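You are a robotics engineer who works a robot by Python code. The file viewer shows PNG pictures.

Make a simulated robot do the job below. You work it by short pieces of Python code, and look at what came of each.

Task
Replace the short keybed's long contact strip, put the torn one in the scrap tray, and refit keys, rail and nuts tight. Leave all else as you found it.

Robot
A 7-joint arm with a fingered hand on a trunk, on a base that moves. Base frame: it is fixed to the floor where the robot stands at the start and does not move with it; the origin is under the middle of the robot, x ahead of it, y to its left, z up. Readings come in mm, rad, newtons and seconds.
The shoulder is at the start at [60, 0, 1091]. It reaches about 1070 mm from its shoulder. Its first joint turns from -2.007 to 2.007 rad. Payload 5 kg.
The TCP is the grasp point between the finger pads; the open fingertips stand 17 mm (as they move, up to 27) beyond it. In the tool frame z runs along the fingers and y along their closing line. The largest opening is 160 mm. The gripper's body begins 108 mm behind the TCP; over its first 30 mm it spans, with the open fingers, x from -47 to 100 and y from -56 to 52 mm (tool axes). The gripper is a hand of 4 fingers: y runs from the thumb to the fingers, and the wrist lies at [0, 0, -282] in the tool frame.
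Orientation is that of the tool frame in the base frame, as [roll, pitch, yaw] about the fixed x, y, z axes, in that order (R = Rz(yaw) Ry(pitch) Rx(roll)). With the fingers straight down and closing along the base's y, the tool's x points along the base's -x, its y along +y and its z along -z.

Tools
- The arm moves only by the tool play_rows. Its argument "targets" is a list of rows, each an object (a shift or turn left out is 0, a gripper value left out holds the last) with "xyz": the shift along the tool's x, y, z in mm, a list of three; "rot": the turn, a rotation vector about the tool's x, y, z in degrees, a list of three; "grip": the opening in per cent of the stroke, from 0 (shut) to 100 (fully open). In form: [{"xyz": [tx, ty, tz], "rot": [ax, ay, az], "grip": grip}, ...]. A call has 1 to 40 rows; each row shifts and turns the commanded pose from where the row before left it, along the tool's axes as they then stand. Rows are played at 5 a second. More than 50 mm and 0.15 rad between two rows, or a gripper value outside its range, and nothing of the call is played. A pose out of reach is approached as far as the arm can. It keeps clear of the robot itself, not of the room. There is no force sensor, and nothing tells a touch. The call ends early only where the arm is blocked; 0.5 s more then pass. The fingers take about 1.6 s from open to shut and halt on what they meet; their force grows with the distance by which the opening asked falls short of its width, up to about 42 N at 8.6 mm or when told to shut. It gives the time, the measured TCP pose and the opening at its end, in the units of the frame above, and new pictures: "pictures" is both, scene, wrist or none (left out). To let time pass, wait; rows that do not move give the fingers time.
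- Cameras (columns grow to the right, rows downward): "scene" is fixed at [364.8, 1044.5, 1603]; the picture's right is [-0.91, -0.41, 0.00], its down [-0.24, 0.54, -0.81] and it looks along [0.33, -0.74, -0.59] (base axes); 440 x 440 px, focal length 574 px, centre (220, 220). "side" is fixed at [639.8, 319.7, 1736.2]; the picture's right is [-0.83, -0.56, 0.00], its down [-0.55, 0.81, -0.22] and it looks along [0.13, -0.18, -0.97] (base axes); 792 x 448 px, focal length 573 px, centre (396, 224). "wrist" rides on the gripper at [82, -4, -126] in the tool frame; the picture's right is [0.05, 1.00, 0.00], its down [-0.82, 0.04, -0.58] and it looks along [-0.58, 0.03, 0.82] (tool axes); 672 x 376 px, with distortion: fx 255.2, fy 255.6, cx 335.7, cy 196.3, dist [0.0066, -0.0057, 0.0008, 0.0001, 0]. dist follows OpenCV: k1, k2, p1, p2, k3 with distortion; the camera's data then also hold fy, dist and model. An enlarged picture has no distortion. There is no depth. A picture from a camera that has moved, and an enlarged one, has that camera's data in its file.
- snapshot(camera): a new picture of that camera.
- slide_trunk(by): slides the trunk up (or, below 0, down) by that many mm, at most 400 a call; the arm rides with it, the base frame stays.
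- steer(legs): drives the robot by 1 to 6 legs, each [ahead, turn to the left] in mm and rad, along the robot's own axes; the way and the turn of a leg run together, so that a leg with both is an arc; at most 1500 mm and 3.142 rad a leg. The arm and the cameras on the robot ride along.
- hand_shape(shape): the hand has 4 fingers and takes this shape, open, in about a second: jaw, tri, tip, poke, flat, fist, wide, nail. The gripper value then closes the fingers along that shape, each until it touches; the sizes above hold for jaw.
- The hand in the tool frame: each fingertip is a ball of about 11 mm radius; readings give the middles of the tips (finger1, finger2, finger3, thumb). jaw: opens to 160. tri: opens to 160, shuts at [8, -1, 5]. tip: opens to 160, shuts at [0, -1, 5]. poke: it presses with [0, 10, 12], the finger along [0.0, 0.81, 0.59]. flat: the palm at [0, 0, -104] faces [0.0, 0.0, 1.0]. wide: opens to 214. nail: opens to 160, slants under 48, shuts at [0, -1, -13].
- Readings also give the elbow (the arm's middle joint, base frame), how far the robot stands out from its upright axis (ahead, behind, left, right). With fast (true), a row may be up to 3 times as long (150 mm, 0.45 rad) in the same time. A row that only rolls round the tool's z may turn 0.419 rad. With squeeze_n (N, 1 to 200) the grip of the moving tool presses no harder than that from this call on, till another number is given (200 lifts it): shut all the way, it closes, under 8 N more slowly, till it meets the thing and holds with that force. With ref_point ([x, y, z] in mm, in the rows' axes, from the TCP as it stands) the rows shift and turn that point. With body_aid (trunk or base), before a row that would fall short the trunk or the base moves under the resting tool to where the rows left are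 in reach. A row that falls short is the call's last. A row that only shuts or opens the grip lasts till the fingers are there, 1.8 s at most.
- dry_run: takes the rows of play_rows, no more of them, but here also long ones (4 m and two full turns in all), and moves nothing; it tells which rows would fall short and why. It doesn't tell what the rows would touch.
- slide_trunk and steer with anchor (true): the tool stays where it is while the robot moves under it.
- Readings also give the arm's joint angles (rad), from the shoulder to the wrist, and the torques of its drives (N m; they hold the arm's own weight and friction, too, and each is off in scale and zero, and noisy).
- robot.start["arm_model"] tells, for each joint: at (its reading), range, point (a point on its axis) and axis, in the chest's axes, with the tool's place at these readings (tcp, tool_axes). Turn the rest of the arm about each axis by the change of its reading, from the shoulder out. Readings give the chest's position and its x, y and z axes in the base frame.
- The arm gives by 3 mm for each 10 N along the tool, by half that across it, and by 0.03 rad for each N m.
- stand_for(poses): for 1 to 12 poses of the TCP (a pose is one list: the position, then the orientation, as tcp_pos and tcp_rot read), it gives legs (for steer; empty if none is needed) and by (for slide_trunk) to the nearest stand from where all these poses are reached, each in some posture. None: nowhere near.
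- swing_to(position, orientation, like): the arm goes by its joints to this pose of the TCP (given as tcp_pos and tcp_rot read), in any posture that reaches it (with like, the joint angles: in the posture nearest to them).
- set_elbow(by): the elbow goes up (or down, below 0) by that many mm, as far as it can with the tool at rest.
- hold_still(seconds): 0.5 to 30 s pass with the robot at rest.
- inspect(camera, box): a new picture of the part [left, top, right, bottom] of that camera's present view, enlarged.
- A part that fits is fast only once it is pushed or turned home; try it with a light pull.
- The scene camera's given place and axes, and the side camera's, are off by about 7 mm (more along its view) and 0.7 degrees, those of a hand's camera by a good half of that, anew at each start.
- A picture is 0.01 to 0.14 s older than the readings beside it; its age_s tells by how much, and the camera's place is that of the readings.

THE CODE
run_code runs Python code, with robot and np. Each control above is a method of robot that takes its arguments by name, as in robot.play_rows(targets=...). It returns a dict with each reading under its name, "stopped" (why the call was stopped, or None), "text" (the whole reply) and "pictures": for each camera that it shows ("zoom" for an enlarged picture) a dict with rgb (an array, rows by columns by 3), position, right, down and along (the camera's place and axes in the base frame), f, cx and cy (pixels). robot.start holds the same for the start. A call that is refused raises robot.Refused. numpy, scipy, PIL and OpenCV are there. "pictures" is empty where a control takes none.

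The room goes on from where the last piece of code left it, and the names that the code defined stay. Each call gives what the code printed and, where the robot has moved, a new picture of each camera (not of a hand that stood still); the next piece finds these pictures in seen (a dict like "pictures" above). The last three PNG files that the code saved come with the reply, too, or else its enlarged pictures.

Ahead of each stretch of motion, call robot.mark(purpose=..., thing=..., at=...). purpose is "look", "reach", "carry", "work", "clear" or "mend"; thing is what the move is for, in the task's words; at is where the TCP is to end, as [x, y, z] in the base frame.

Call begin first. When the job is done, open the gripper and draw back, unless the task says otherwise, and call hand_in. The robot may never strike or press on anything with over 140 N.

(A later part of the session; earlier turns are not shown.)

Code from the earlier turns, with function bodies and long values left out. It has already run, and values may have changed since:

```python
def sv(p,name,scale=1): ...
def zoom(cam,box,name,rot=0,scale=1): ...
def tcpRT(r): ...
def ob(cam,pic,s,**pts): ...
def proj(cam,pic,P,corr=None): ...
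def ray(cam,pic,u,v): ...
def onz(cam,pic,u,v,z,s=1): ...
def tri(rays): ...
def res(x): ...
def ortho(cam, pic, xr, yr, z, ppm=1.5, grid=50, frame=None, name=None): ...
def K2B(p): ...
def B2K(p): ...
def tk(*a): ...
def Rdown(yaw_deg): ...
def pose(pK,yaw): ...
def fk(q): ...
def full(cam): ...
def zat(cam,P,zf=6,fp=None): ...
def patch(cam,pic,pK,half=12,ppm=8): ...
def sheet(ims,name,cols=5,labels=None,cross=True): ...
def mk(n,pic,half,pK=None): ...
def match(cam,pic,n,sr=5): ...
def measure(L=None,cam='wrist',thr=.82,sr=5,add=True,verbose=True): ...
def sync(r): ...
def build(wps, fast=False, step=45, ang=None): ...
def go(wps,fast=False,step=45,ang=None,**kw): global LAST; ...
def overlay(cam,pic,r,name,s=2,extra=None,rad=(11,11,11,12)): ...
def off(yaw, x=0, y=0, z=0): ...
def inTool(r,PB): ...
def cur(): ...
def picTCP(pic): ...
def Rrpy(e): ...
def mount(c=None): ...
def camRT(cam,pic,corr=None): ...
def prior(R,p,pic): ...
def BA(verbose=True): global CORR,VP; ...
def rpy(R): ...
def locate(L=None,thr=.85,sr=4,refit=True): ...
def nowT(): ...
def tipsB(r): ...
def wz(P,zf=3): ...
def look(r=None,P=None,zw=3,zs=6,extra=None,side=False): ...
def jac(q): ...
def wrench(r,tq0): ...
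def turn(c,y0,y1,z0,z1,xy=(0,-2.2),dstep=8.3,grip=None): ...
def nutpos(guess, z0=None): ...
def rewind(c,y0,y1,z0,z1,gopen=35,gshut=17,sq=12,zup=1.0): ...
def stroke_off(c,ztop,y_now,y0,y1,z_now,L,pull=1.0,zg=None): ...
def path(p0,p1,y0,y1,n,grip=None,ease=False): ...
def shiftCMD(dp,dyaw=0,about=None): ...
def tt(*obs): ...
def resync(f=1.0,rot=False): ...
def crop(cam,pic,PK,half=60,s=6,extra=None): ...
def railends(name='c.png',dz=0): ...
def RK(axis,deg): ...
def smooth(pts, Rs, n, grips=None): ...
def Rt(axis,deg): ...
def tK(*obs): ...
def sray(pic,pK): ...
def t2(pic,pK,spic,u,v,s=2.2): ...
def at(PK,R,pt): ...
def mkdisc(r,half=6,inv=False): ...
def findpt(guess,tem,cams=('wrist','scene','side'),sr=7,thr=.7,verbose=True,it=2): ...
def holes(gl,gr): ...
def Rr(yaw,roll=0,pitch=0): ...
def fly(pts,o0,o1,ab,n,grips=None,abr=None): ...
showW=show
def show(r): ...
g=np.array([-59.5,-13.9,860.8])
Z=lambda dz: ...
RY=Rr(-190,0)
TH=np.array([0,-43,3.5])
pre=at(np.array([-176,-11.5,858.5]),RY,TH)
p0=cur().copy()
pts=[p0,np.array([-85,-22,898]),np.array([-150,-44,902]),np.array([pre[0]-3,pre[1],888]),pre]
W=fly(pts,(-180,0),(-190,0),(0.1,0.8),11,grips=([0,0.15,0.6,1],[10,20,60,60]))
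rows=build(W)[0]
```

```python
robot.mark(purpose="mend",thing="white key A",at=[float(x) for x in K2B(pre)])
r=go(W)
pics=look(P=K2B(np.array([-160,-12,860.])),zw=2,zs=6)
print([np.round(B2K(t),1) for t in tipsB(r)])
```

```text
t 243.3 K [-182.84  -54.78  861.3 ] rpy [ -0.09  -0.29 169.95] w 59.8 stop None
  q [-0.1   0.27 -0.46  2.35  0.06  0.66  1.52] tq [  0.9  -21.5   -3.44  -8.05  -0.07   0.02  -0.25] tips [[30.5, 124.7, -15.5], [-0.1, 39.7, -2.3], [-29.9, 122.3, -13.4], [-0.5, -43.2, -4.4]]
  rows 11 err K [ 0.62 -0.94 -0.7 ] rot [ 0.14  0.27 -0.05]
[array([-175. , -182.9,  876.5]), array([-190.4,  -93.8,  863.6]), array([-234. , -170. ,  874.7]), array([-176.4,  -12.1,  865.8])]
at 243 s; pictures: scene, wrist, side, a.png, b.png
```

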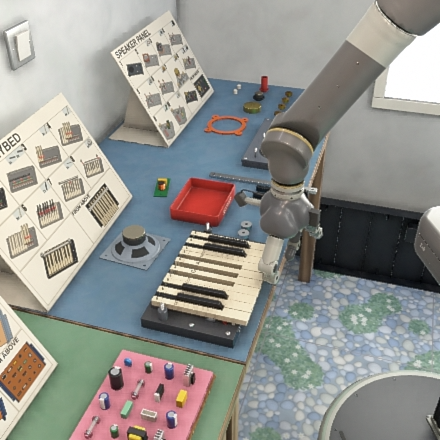

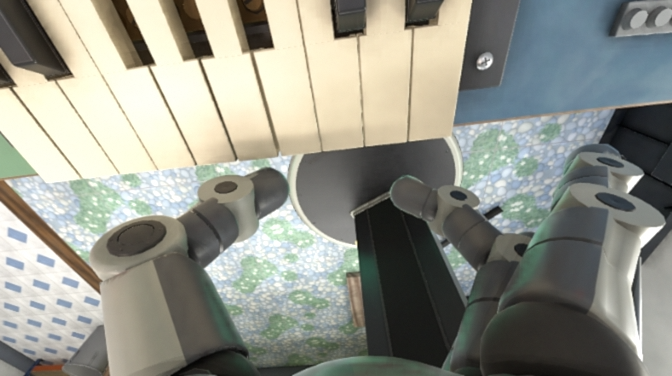

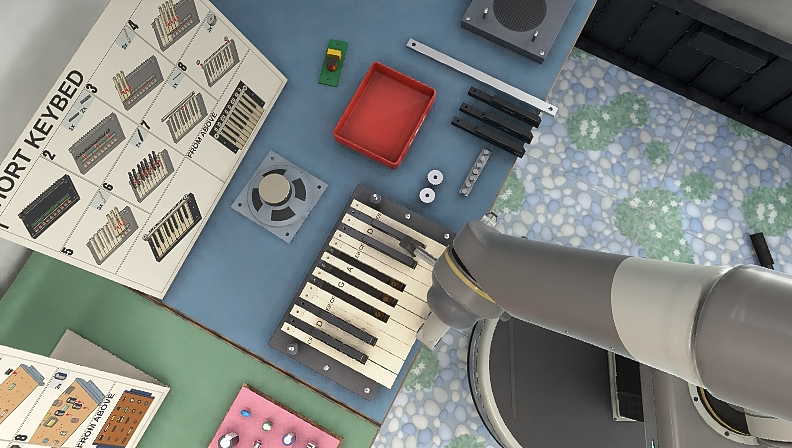

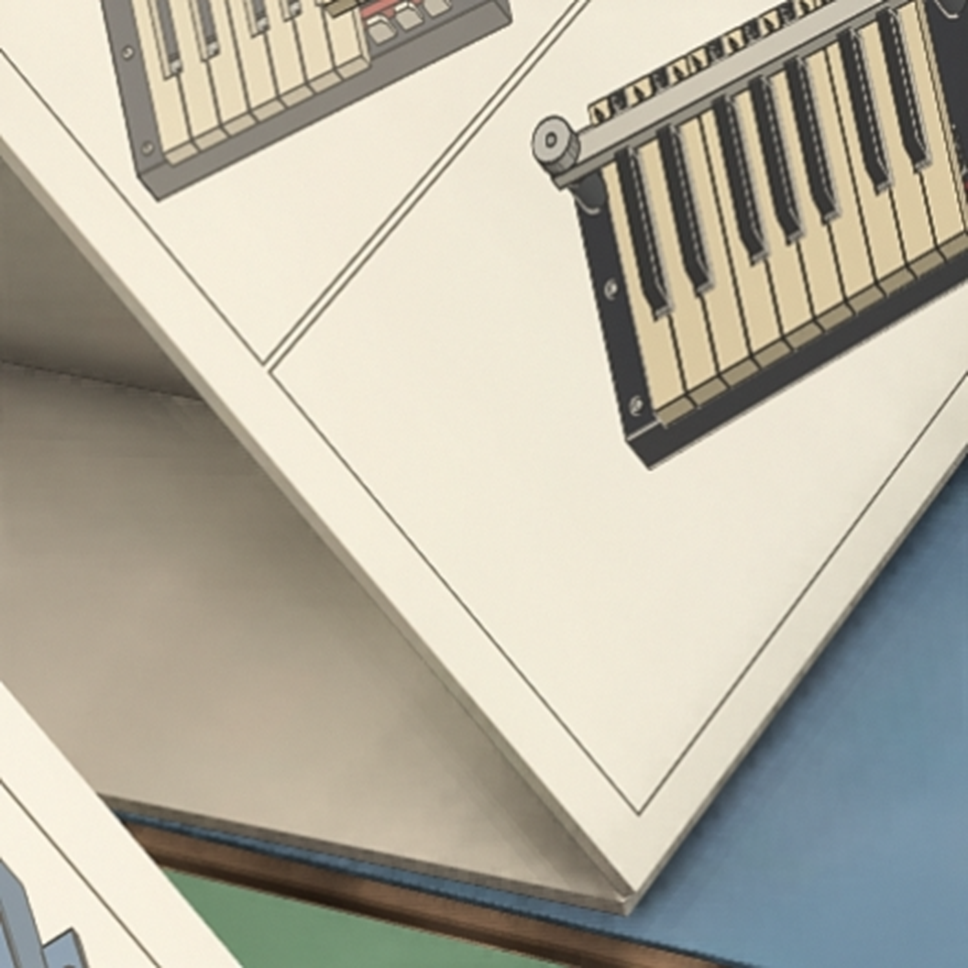

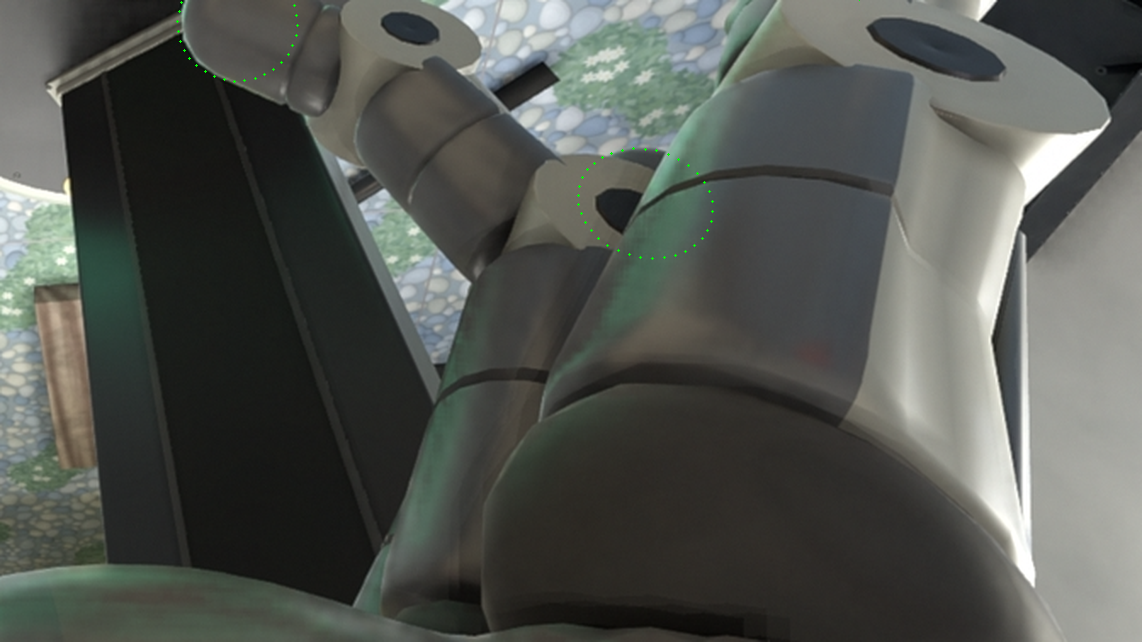

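```python
RY=Rr(-187,0)
TH=np.array([0,-53,3.5])
pre=at(np.array([-174,-11.5,859.5]),RY,TH); print(pre)
r=go([((cur()+pre)/2,Rr(-188.5,0),72,1),(pre,RY,80,1),(None,None,80,1)])
pics=look(P=np.array([-160,-12,865.]),zw=2.5,zs=6)
print([np.round(B2K(t),1) for t in tipsB(r)])
```

```text
[-180.46  -64.1   863.  ]
t 244.1 K [-178.8   -65.21  862.9 ] rpy [ -0.09  -0.4  172.81] w 79.8 stop None
  q [-0.07  0.27 -0.46  2.35  0.05  0.66  1.45] tq [  0.26 -21.48  -3.93  -7.42  -0.16   0.08  -0.23] tips [[30.5, 124.7, -15.5], [-0.3, 51.3, 6.5], [-29.9, 122.3, -13.4], [0.6, -52.9, 3.7]]
  rows 3 err K [ 1.66 -1.11 -0.1 ] rot [ 0.14  0.39 -0.19]
[array([-164.5, -192.2,  877.6]), array([-186. , -115.4,  855.9]), array([-224.2, -182.2,  875.8]), array([-172. ,  -12.2,  858.9])]
at 244 s; pictures: scene, wrist, side, a.png, b.png
```

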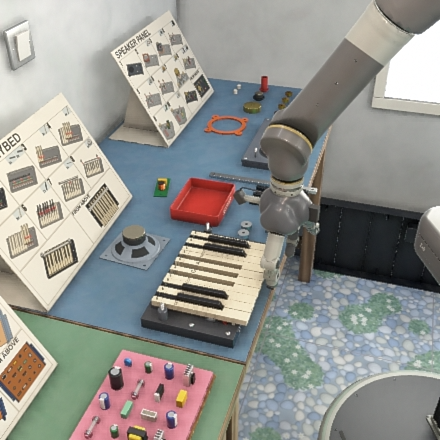

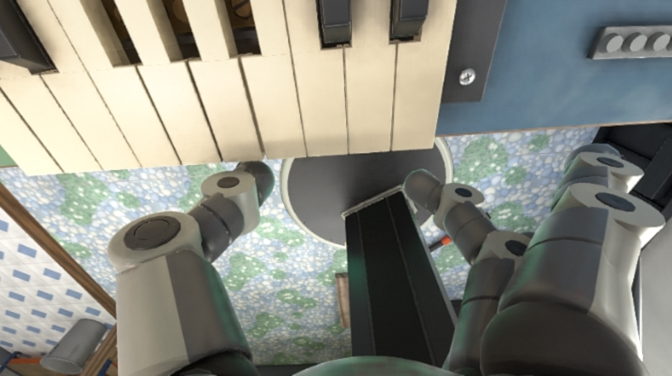

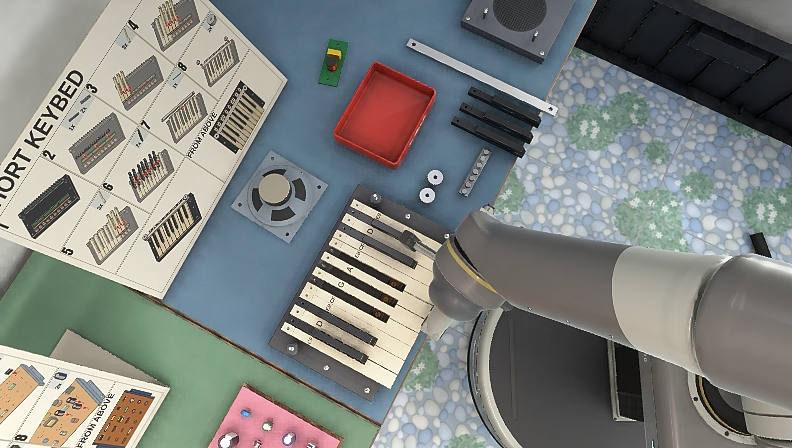

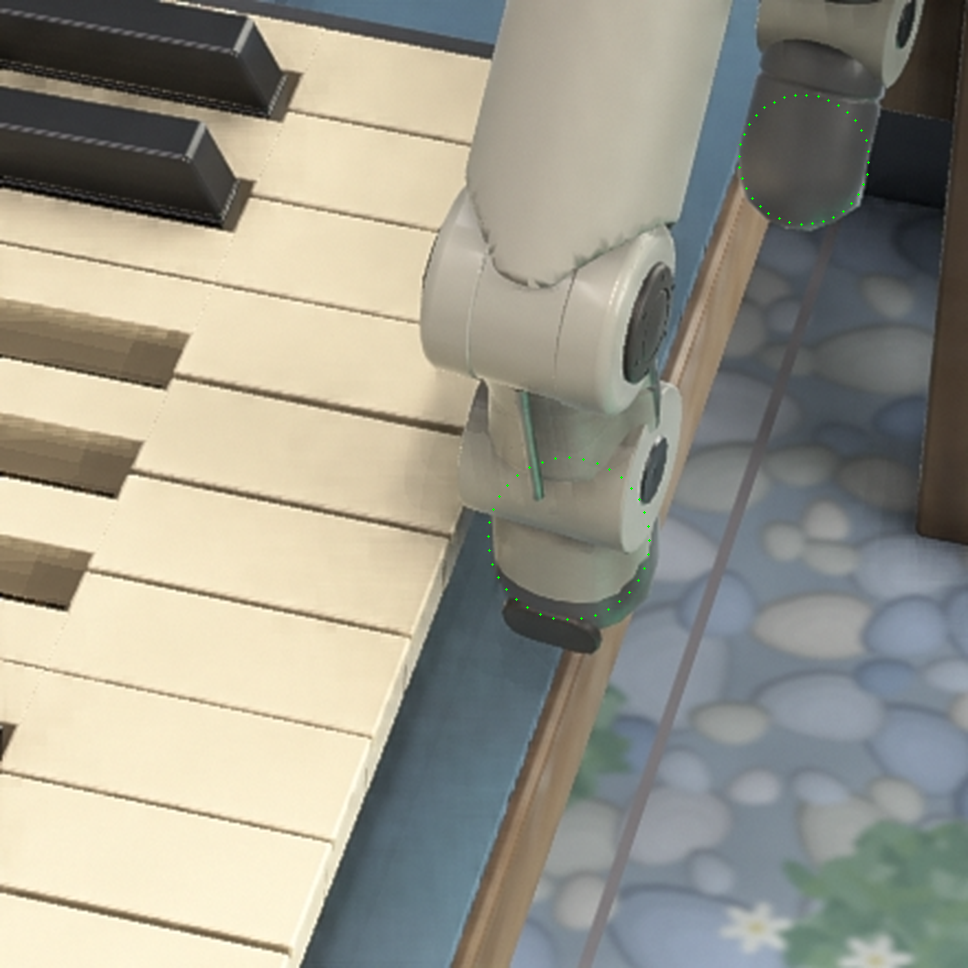

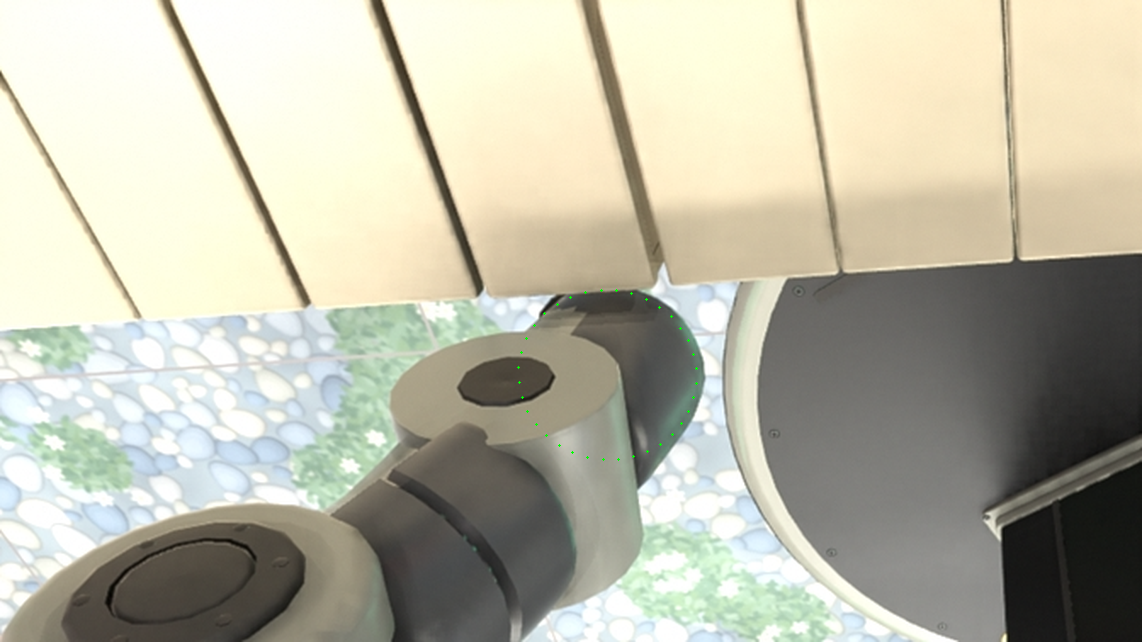

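```python
p0=cur().copy()
robot.mark(purpose="mend",thing="white key A",at=[float(x) for x in K2B(p0+[6.5,0,17])])
r=go([(p0+[3.5,0,0],None,None,1),(p0+[5.7,0,0],None,None,1),(p0+[5.9,0,3],None,None,1),(p0+[6.1,0,8],None,None,1),(p0+[6.4,0,13],None,None,1),(p0+[6.7,0,17],None,None,1)])
pics=look(P=np.array([-140,-12,870.]),zw=2,zs=6)
print([np.round(B2K(t),1) for t in tipsB(r)])
```

```text
t 245.8 K [-174.51  -64.69  878.8 ] rpy [ -0.09  -0.29 172.93] w 79.9 stop None
  q [-0.08  0.24 -0.47  2.32  0.    0.72  1.46] tq [  0.64 -22.16  -3.66  -8.45  -0.15   0.    -0.18] tips [[30.5, 124.7, -15.5], [-0.3, 51.3, 6.5], [-29.9, 122.3, -13.4], [0.6, -52.9, 3.7]]
  rows 6 err K [-0.75 -0.59 -1.2 ] rot [ 0.13  0.27 -0.07]
[array([-159.5, -192.1,  893.9]), array([-181.1, -115.4,  872.1]), array([-219.1, -182.2,  892. ]), array([-167.4,  -12.1,  875.1])]
at 246 s; pictures: scene, wrist, side, a.png, b.png
```

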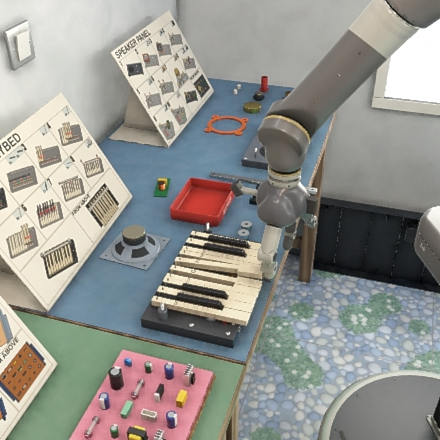

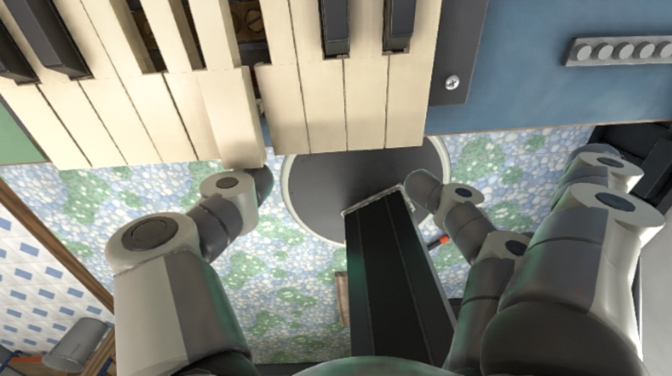

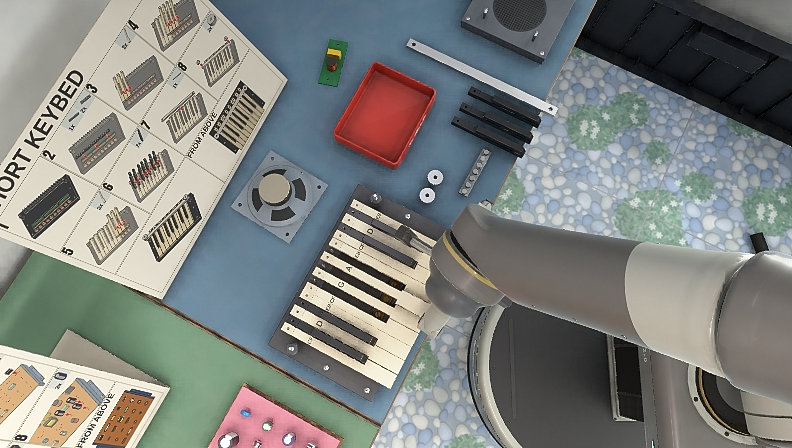

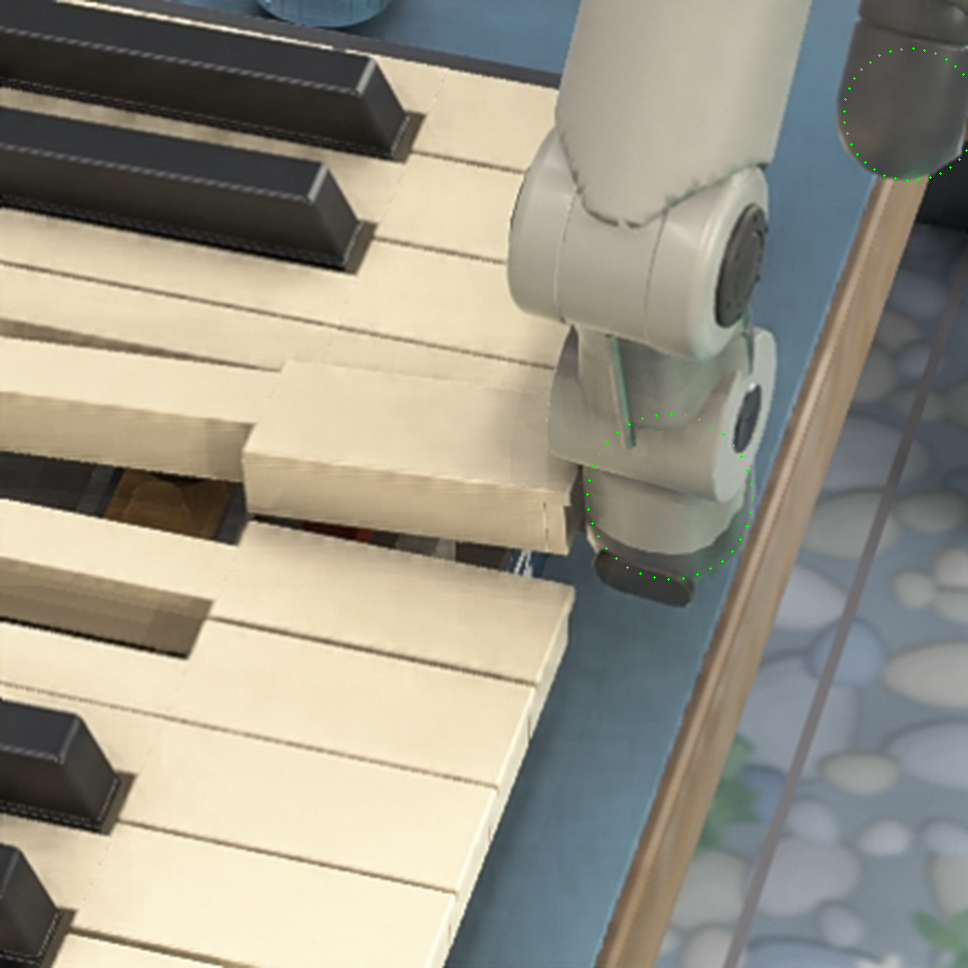

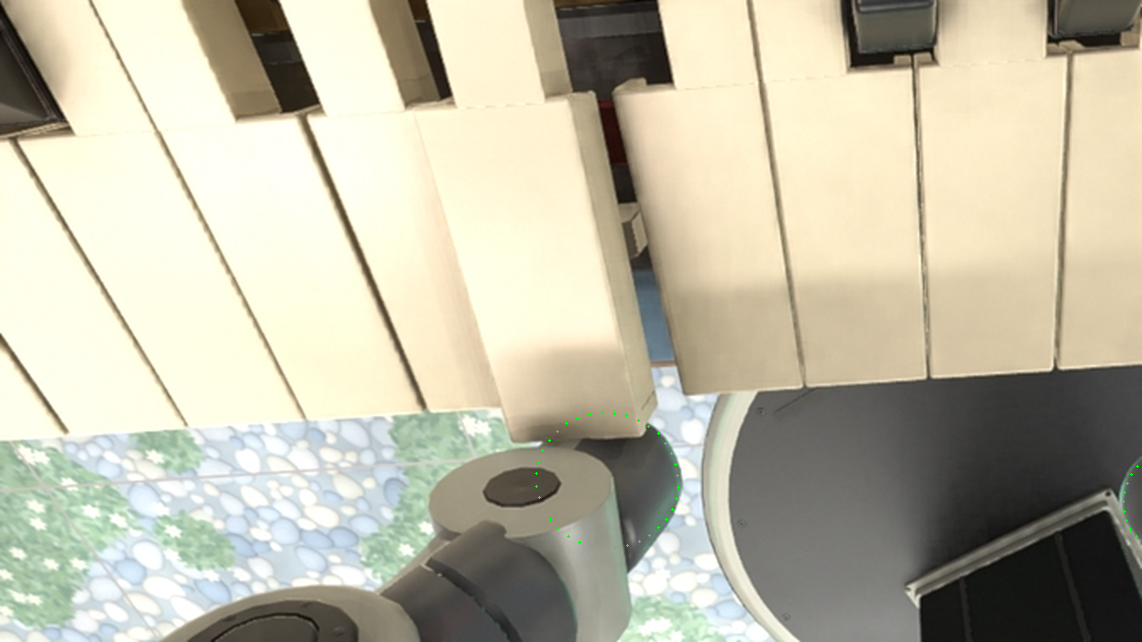

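```python
print(type(pics), list(pics.keys()) if isinstance(pics,dict) else len(pics))
P=K2B(np.array([-140,-12,870.]))
a=zat('scene',P,6); w=wz(P,2)
for n,s,ww in [('LR',(246,452),(415,112)),('RR',(290,361),(570,98)),('LF',(566,501),(513,441)),('G rear right',(249,521),(450,101))]:
    print(n,tK(('scene',a,2.2,*s),('wrist',w,1.7,*ww)))
```

```text
<class 'tuple'> 3
LR [-106.26   -1.35  876.75]
RR [-106.36  -23.02  876.91]
LF [-154.92   -0.5   880.71]
G rear right [-106.93   -0.74  864.06]
at 246 s; pictures: 917_zoom.png, 919_zoom.png
```

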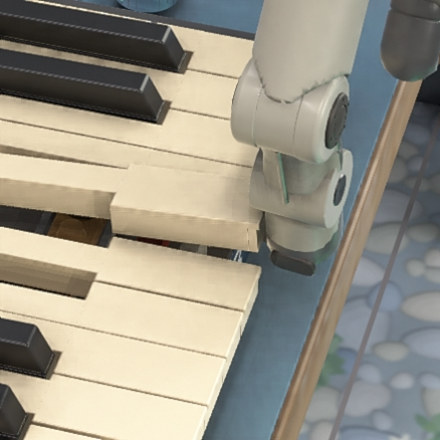

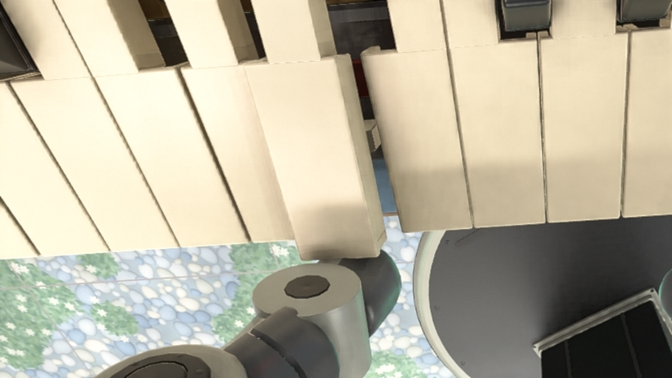

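```python
p0=cur().copy()
robot.mark(purpose="mend",thing="white key A",at=[float(x) for x in K2B(p0+[-7,-8.5,-2])])
r=go([(p0+[0.2,-4,0],None,None,1),(p0+[0.5,-8.5,0],None,None,1),(p0+[0.3,-8.5,-2],None,None,1),(p0+[-3,-8.5,-2.5],None,None,1),(p0+[-7,-8.5,-1],None,None,1)])
pics=look(P=np.array([-140,-16,870.]),zw=2,zs=6)
P=K2B(np.array([-140,-16,870.]))
```

```text
t 247.2 K [-180.47  -73.68  878.7 ] rpy [ -0.09  -0.29 172.81] w 80.0 stop None
  q [-0.07  0.22 -0.48  2.34  0.    0.71  1.44] tq [  0.32 -20.17  -3.44  -8.35  -0.16   0.24  -0.23] tips [[30.5, 124.7, -15.5], [-0.3, 51.3, 6.5], [-29.9, 122.3, -13.4], [0.8, -52.6, 4.4]]
  rows 5 err K [ 0.29 -1.07 -0.3 ] rot [ 0.13  0.27 -0.19]
at 247 s; pictures: scene, wrist, side, a.png, b.png
```

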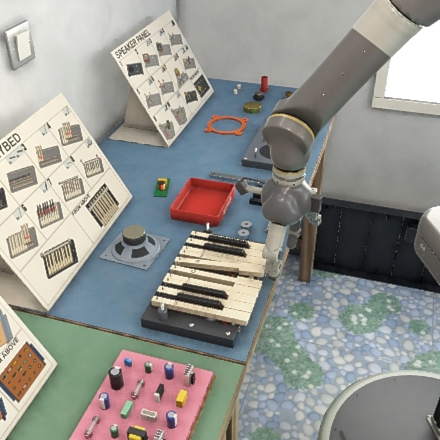

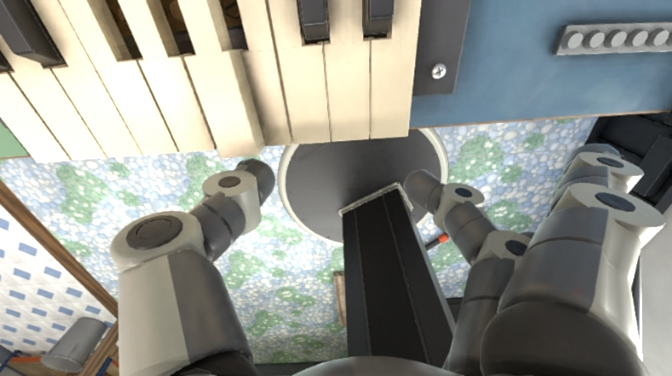

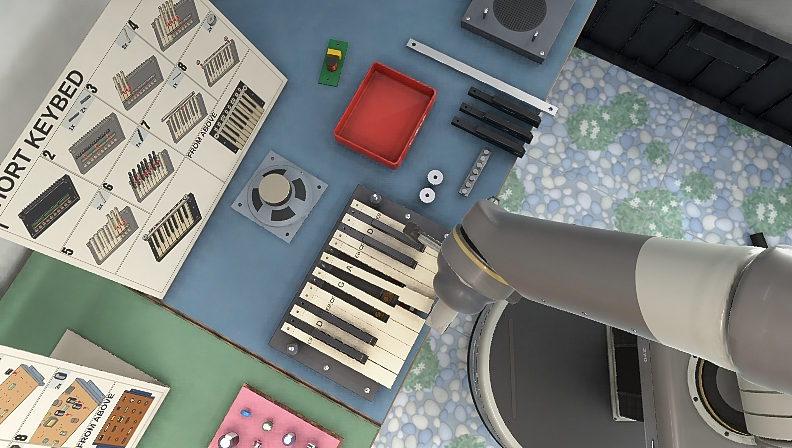

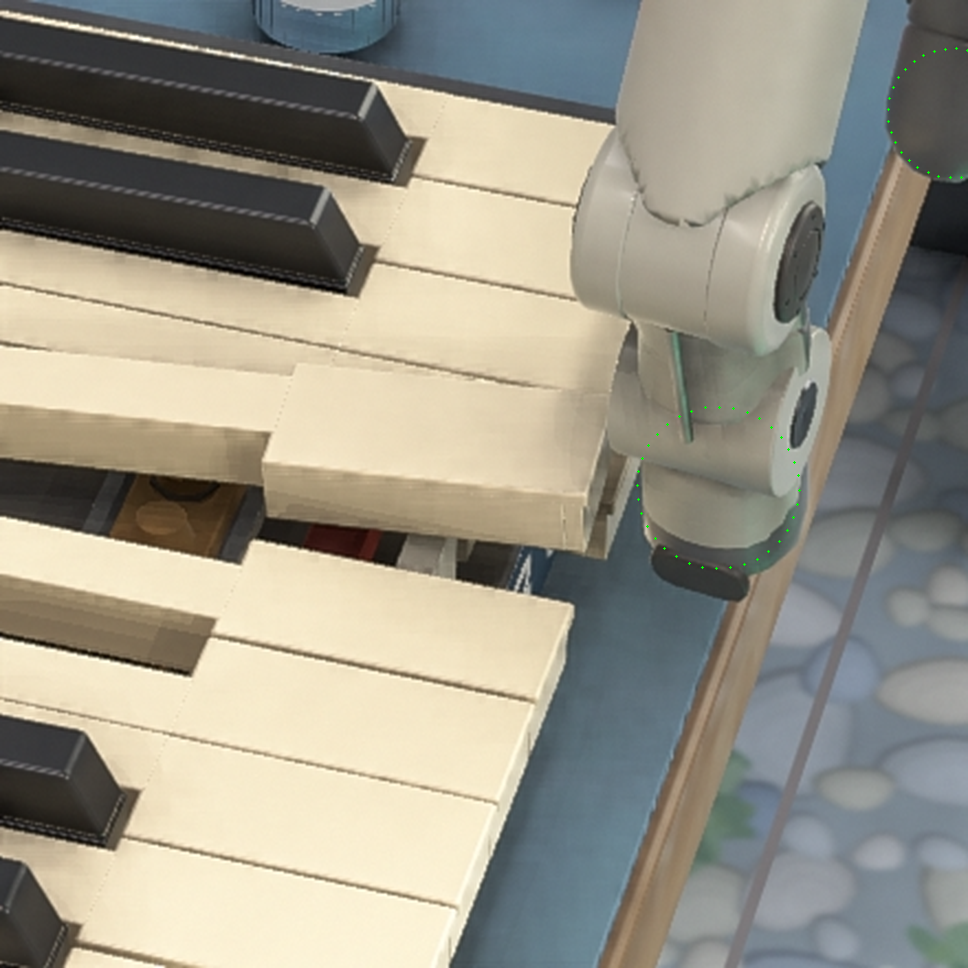

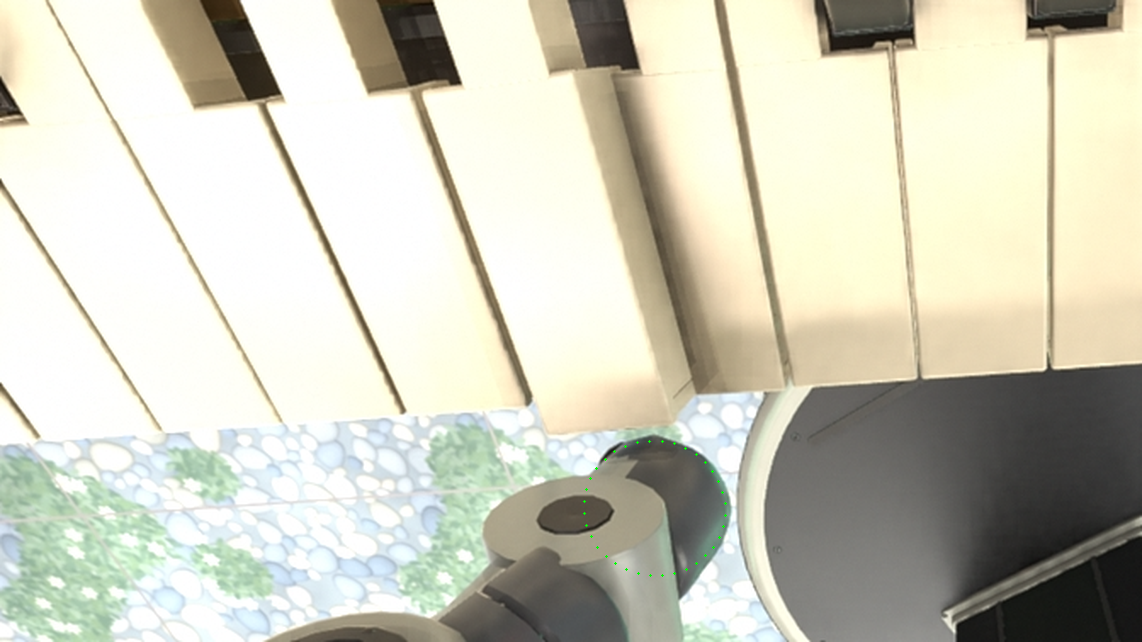

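```python
a=zat('scene',P,6); w=wz(P,2)
for n,s,ww in [('LR',(263,461),(423,92)),('RR',(297,364),(578,72)),('LF',(587,494),(549,433))]:
    print(n,tK(('scene',a,2.2,*s),('wrist',w,1.7,*ww)))
z=zat('side',K2B(np.array([-60,-10,870.])),5)
ortho('side',z,(-125,35),(-55,45),871.0,ppm=6,grid=10,frame=K2B,name='a.png')
```

```text
LR [-106.19   -7.14  874.23]
RR [-105.23  -29.07  875.45]
LF [-155.31   -9.57  878.23]
at 247 s; pictures: a.png
```

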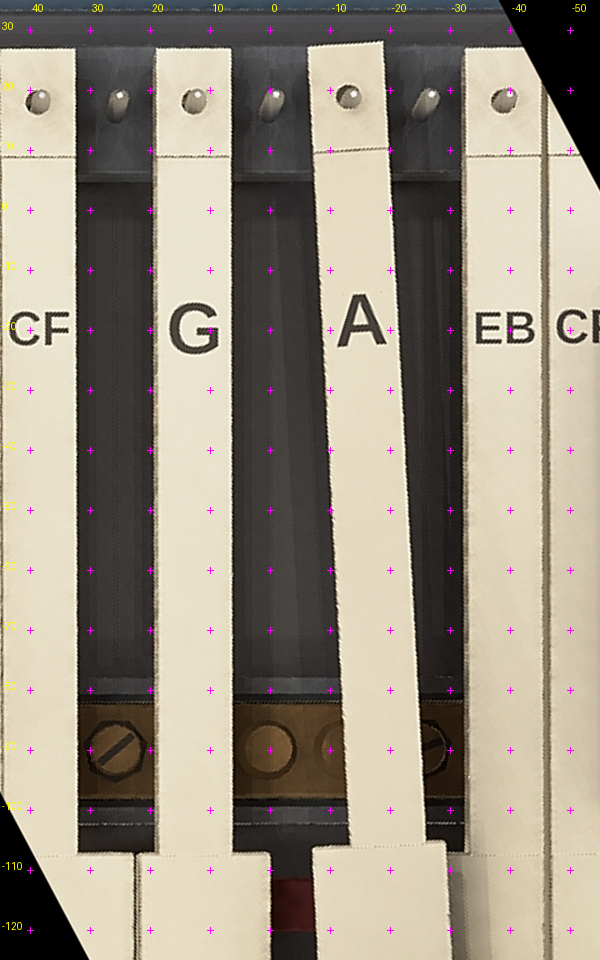

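```python
resync()
p0=cur().copy()
g=np.array([-59.5,-17.6,866.0])
RA=RK('y',4.7)@Rr(-177.5,11)
# pitch parameter sign check
o1=(-177.5,11,4.7); 
if np.abs(Rr(*o1)-RA).max()>np.abs(Rr(-177.5,11,-4.7)-RA).max(): o1=(-177.5,11,-4.7)
print(o1,np.abs(Rr(*o1)-RA).max())
robot.mark(purpose="reach",thing="white key A",at=[float(x) for x in K2B(g)])
pts=[p0,p0+[-1,1,16],np.array([-160,-62,905]),np.array([-95,-30,901]),np.array([-62,-18.5,888]),g+[0,0,10]]
W=fly(pts,(-187,0,0),o1,(0.2,0.9),12,grips=([0,0.1,0.55,1],[80,70,11.5,11.5]))
W[-1]=(W[-1][0],RA,11.5,1)
W+=[(g+[0,0,4],None,None,1),(g,None,None,1)]
showW(W)
r=go(W)
pics=look(zw=4,zs=6)
```

```text
(-177.5, 11, -4.7) 0.015587791435246273
[-179.6  -72.9  883.6] 5.2 0.0 71.7
[-177.1  -71.   891.6] 8.5 0.0 61.3
[-169.5  -66.9  899. ] 11.4 0.7 50.5
[-156.6  -60.3  903.3] 15.1 1.6 39.7
[-140.9  -52.6  903.7] 17.5 1.9 28.8
[-124.1  -44.3  902.8] 18.7 2.1 18.0
[-107.4  -36.2  901.5] 18.6 2.2 11.5
[-91.5 -29.2 898.7] 17.6 2.1 11.5
[-77.5 -23.9 893.7] 15.8 1.9 11.5
[-67.4 -20.4 887.3] 12.5 1.6 11.5
[-62.  -18.5 880.5] 8.9 1.0 11.5
[-59.5 -17.6 876. ] 5.2 0.9 11.5
[-59.5 -17.6 870. ] 6.0 0.0 None
[-59.5 -17.6 866. ] 4.0 0.0 None
t 250.5 K [-59.83 -17.47 867.2 ] rpy [  10.58   -4.87 -177.68] w 11.5 stop None
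  q [-0.12  0.58 -0.4   1.85 -0.21  1.02  1.45] tq [  0.94 -32.99  -4.22  -8.28  -0.2    0.15  -0.23] tips [[29.0, 117.0, -7.8], [-0.9, 15.7, -12.0], [-30.2, 124.2, -14.4], [-0.3, -18.2, -15.0]]
  rows 14 err K [-0.33  0.13  1.2 ] rot [ 0.21  0.18 -0.2 ]
at 250 s; pictures: scene, wrist, side, a.png, b.png
```

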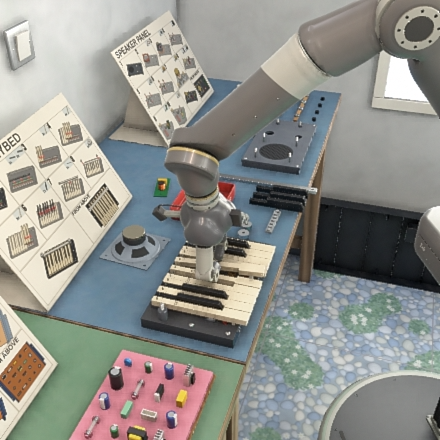

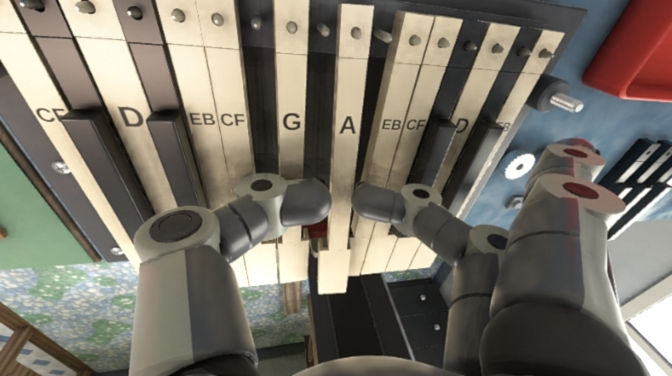

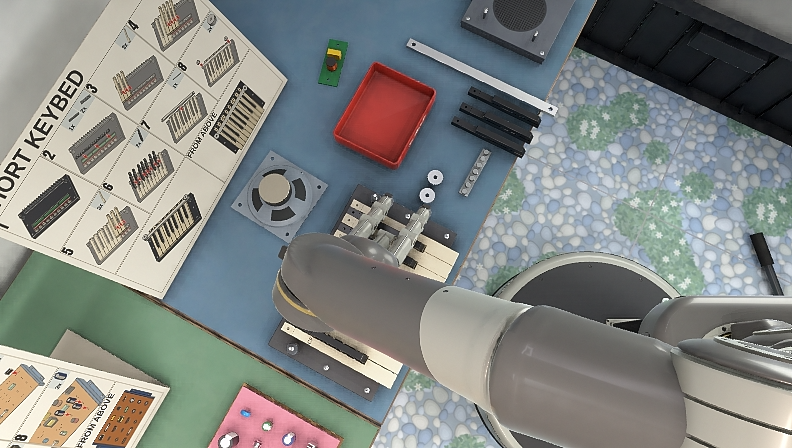

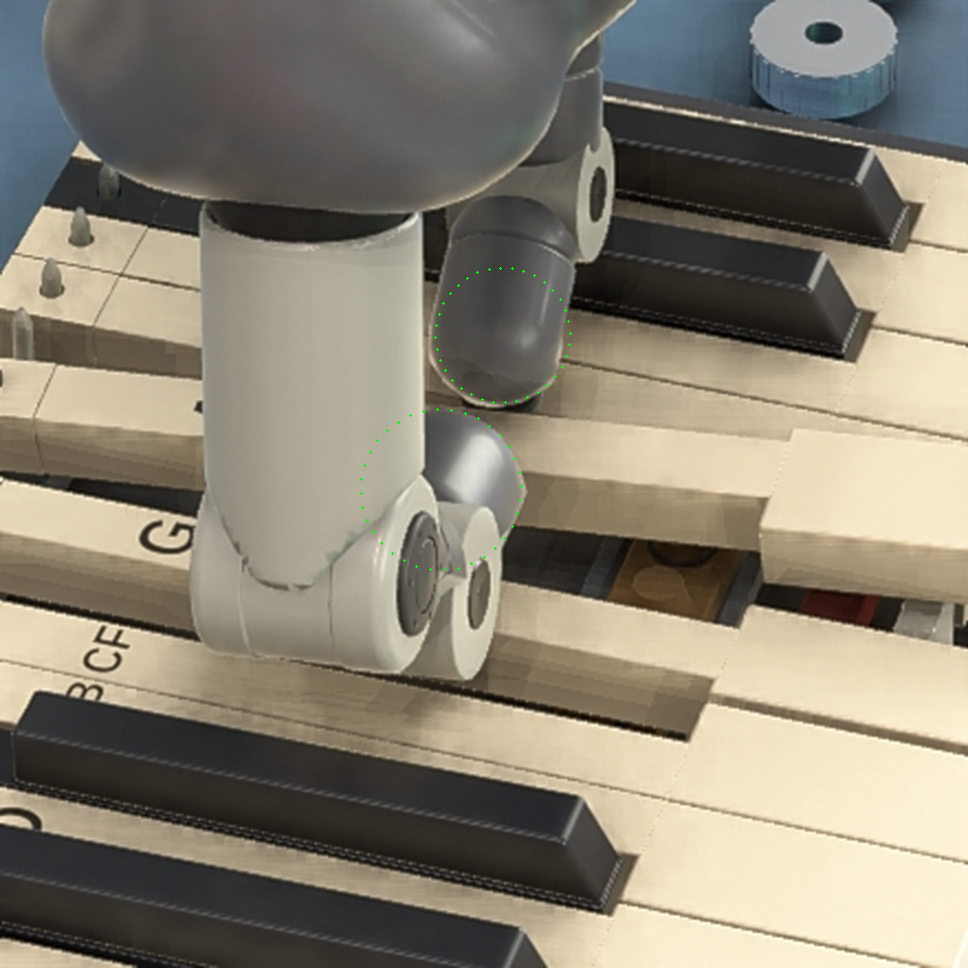

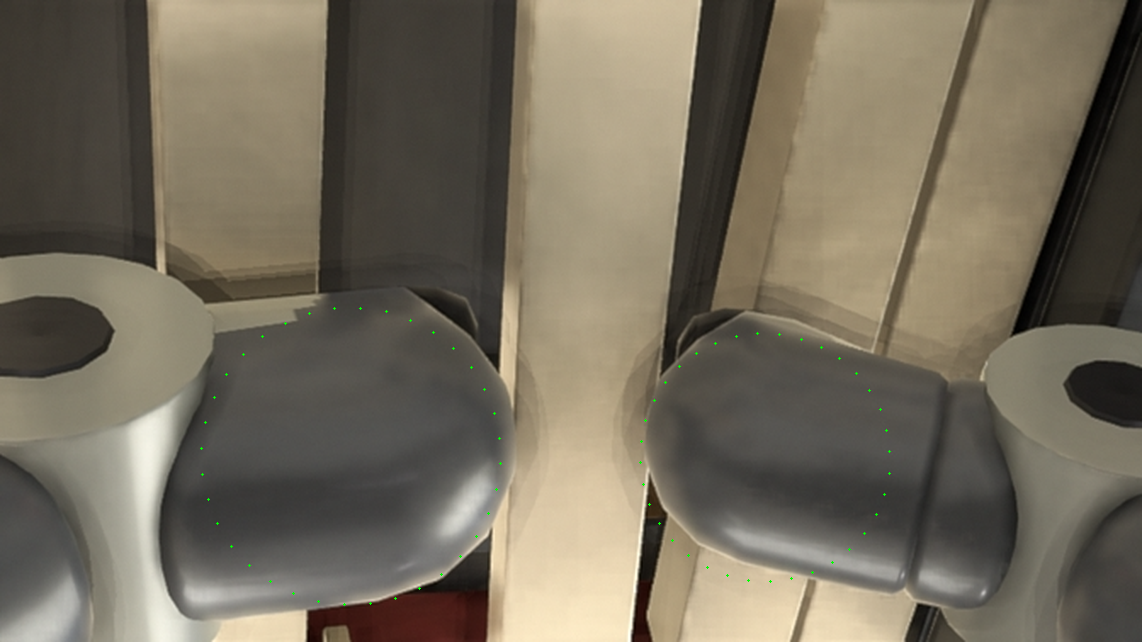

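```python
g=cur().copy(); g[1]-=0.7; g[2]-=0.8
r=go([(g,None,None,1),(None,None,0,1)],squeeze_n=7)
if r['width']>3.5:
    robot.mark(purpose="carry",thing="white key A",at=[float(x) for x in K2B(np.array([100,188,828.]))])
    r=go([(g+[-0.4,0.1,2.8],RK('y',2.3)@Rr(-177.5,10),0,1),(g+[-0.8,0.2,5.6],Rr(-177.5,9),0,1),(g+[-0.8,0.2,9.0],None,0,1)])
pics=look(zw=1.5,zs=4)
```

```text
t 251.8 K [-59.54 -18.51 867.3 ] rpy [  10.58   -4.81 -177.68] w 7.0 stop None
  q [-0.12  0.58 -0.4   1.85 -0.21  1.02  1.45] tq [  0.2  -31.43  -4.44  -8.35  -0.22   0.22  -0.24] tips [[30.0, 113.7, -4.9], [0.1, 13.2, -12.5], [-30.1, 115.3, -6.3], [0.2, -15.5, -14.2]]
  rows 2 err K [-0.04 -0.21  2.1 ] rot [ 0.21  0.13 -0.2 ]
t 252.9 K [-60.9  -18.06 872.5 ] rpy [   8.91   -0.11 -177.45] w 3.6 stop None
  q [-0.14  0.51 -0.41  1.93 -0.17  0.9   1.49] tq [  0.75 -33.67  -5.21 -10.06  -0.45  -0.01  -0.25] tips [[29.6, 98.3, 3.6], [-0.3, 12.4, -10.5], [-29.4, 97.8, 2.2], [0.2, -15.5, -14.2]]
  rows 3 err K [-0.6   0.04 -1.7 ] rot [0.08 0.12 0.05]
at 253 s; pictures: scene, wrist, side, a.png, b.png
```

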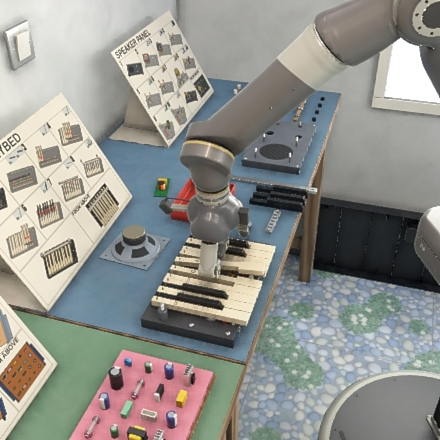

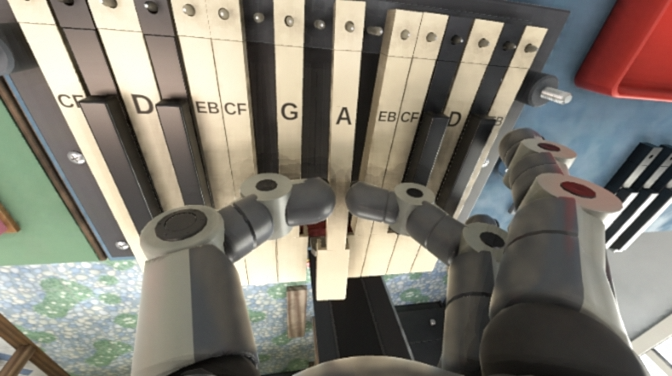

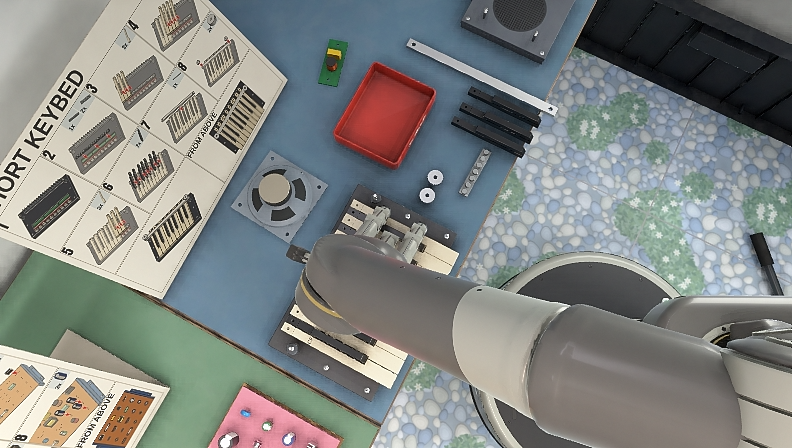

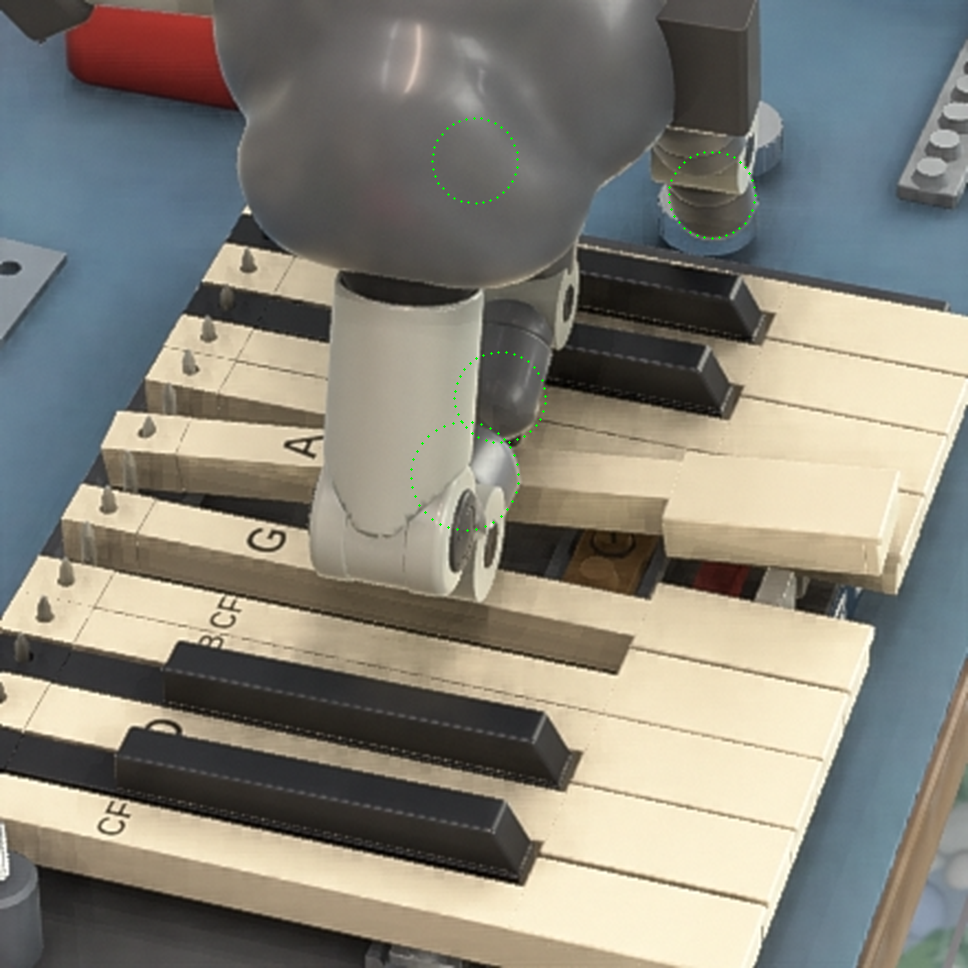

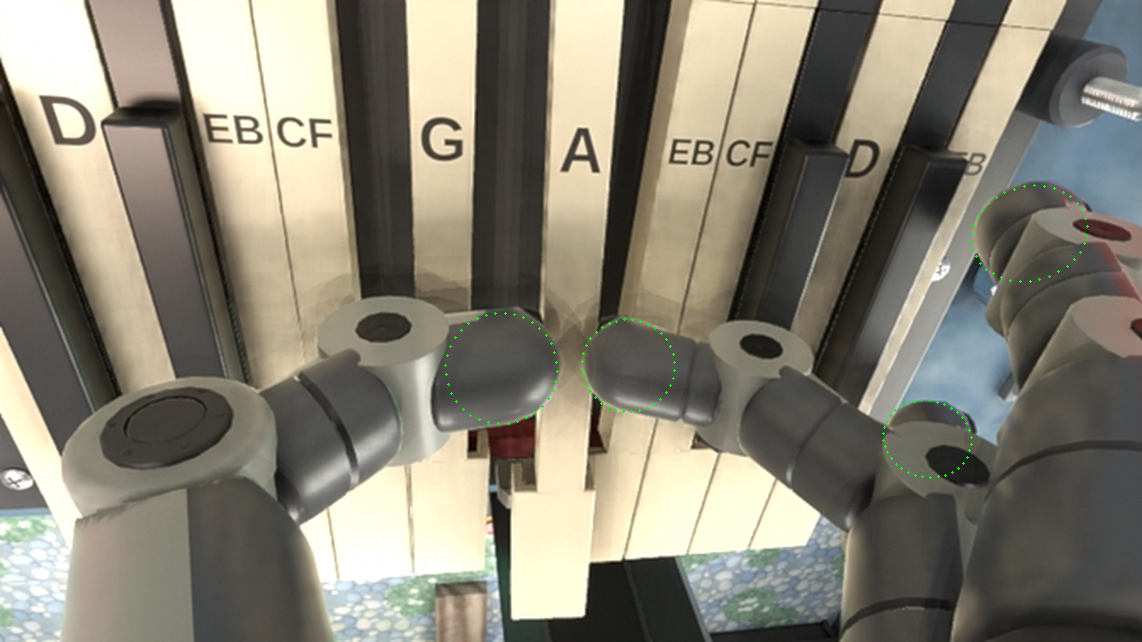

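```python
p0=cur().copy()
g=np.array([-14.5,-16.0,863.0])
robot.mark(purpose="mend",thing="white key A",at=[float(x) for x in K2B(g)])
r=go([(p0+[0.3,0,-3],None,0,1),(p0+[0.5,0,-5.5],None,0,1),(None,None,11.5,1)])
R5=Rr(-177.5,5)
r=go([(np.array([-48,-17.5,869]),Rr(-177.5,8),11.5,1),(np.array([-28,-16.6,868]),Rr(-177.5,6),11.5,1),(g+[-1,0,3],R5,11.5,1),(g,R5,11.5,1)])
pics=look(zw=4,zs=4)
```

```text
t 254.6 K [-59.95 -17.66 869.2 ] rpy [   8.91    0.   -177.45] w 11.0 stop None
  q [-0.13  0.52 -0.41  1.94 -0.16  0.88  1.49] tq [  0.66 -31.8   -4.55  -9.12  -0.28   0.08  -0.23] tips [[29.8, 122.6, -13.0], [0.3, 17.0, -11.3], [-29.8, 123.1, -14.2], [0.3, -20.0, -13.6]]
  rows 3 err K [-0.15  0.44  0.5 ] rot [0.09 0.   0.05]
t 255.7 K [-14.94 -14.84 864.7 ] rpy [   5.02    0.06 -177.56] w 11.2 stop None
  q [-0.02  0.59 -0.36  1.8  -0.09  0.93  1.37] tq [  0.58 -33.45  -4.3   -8.83  -0.15  -0.24  -0.3 ] tips [[30.4, 124.5, -15.8], [0.3, 17.0, -11.3], [-30.1, 122.9, -12.3], [-0.1, -18.8, -15.8]]
  rows 4 err K [-0.44  1.16  1.7 ] rot [-0.02 -0.06 -0.06]
at 256 s; pictures: scene, wrist, side, a.png, b.png
```

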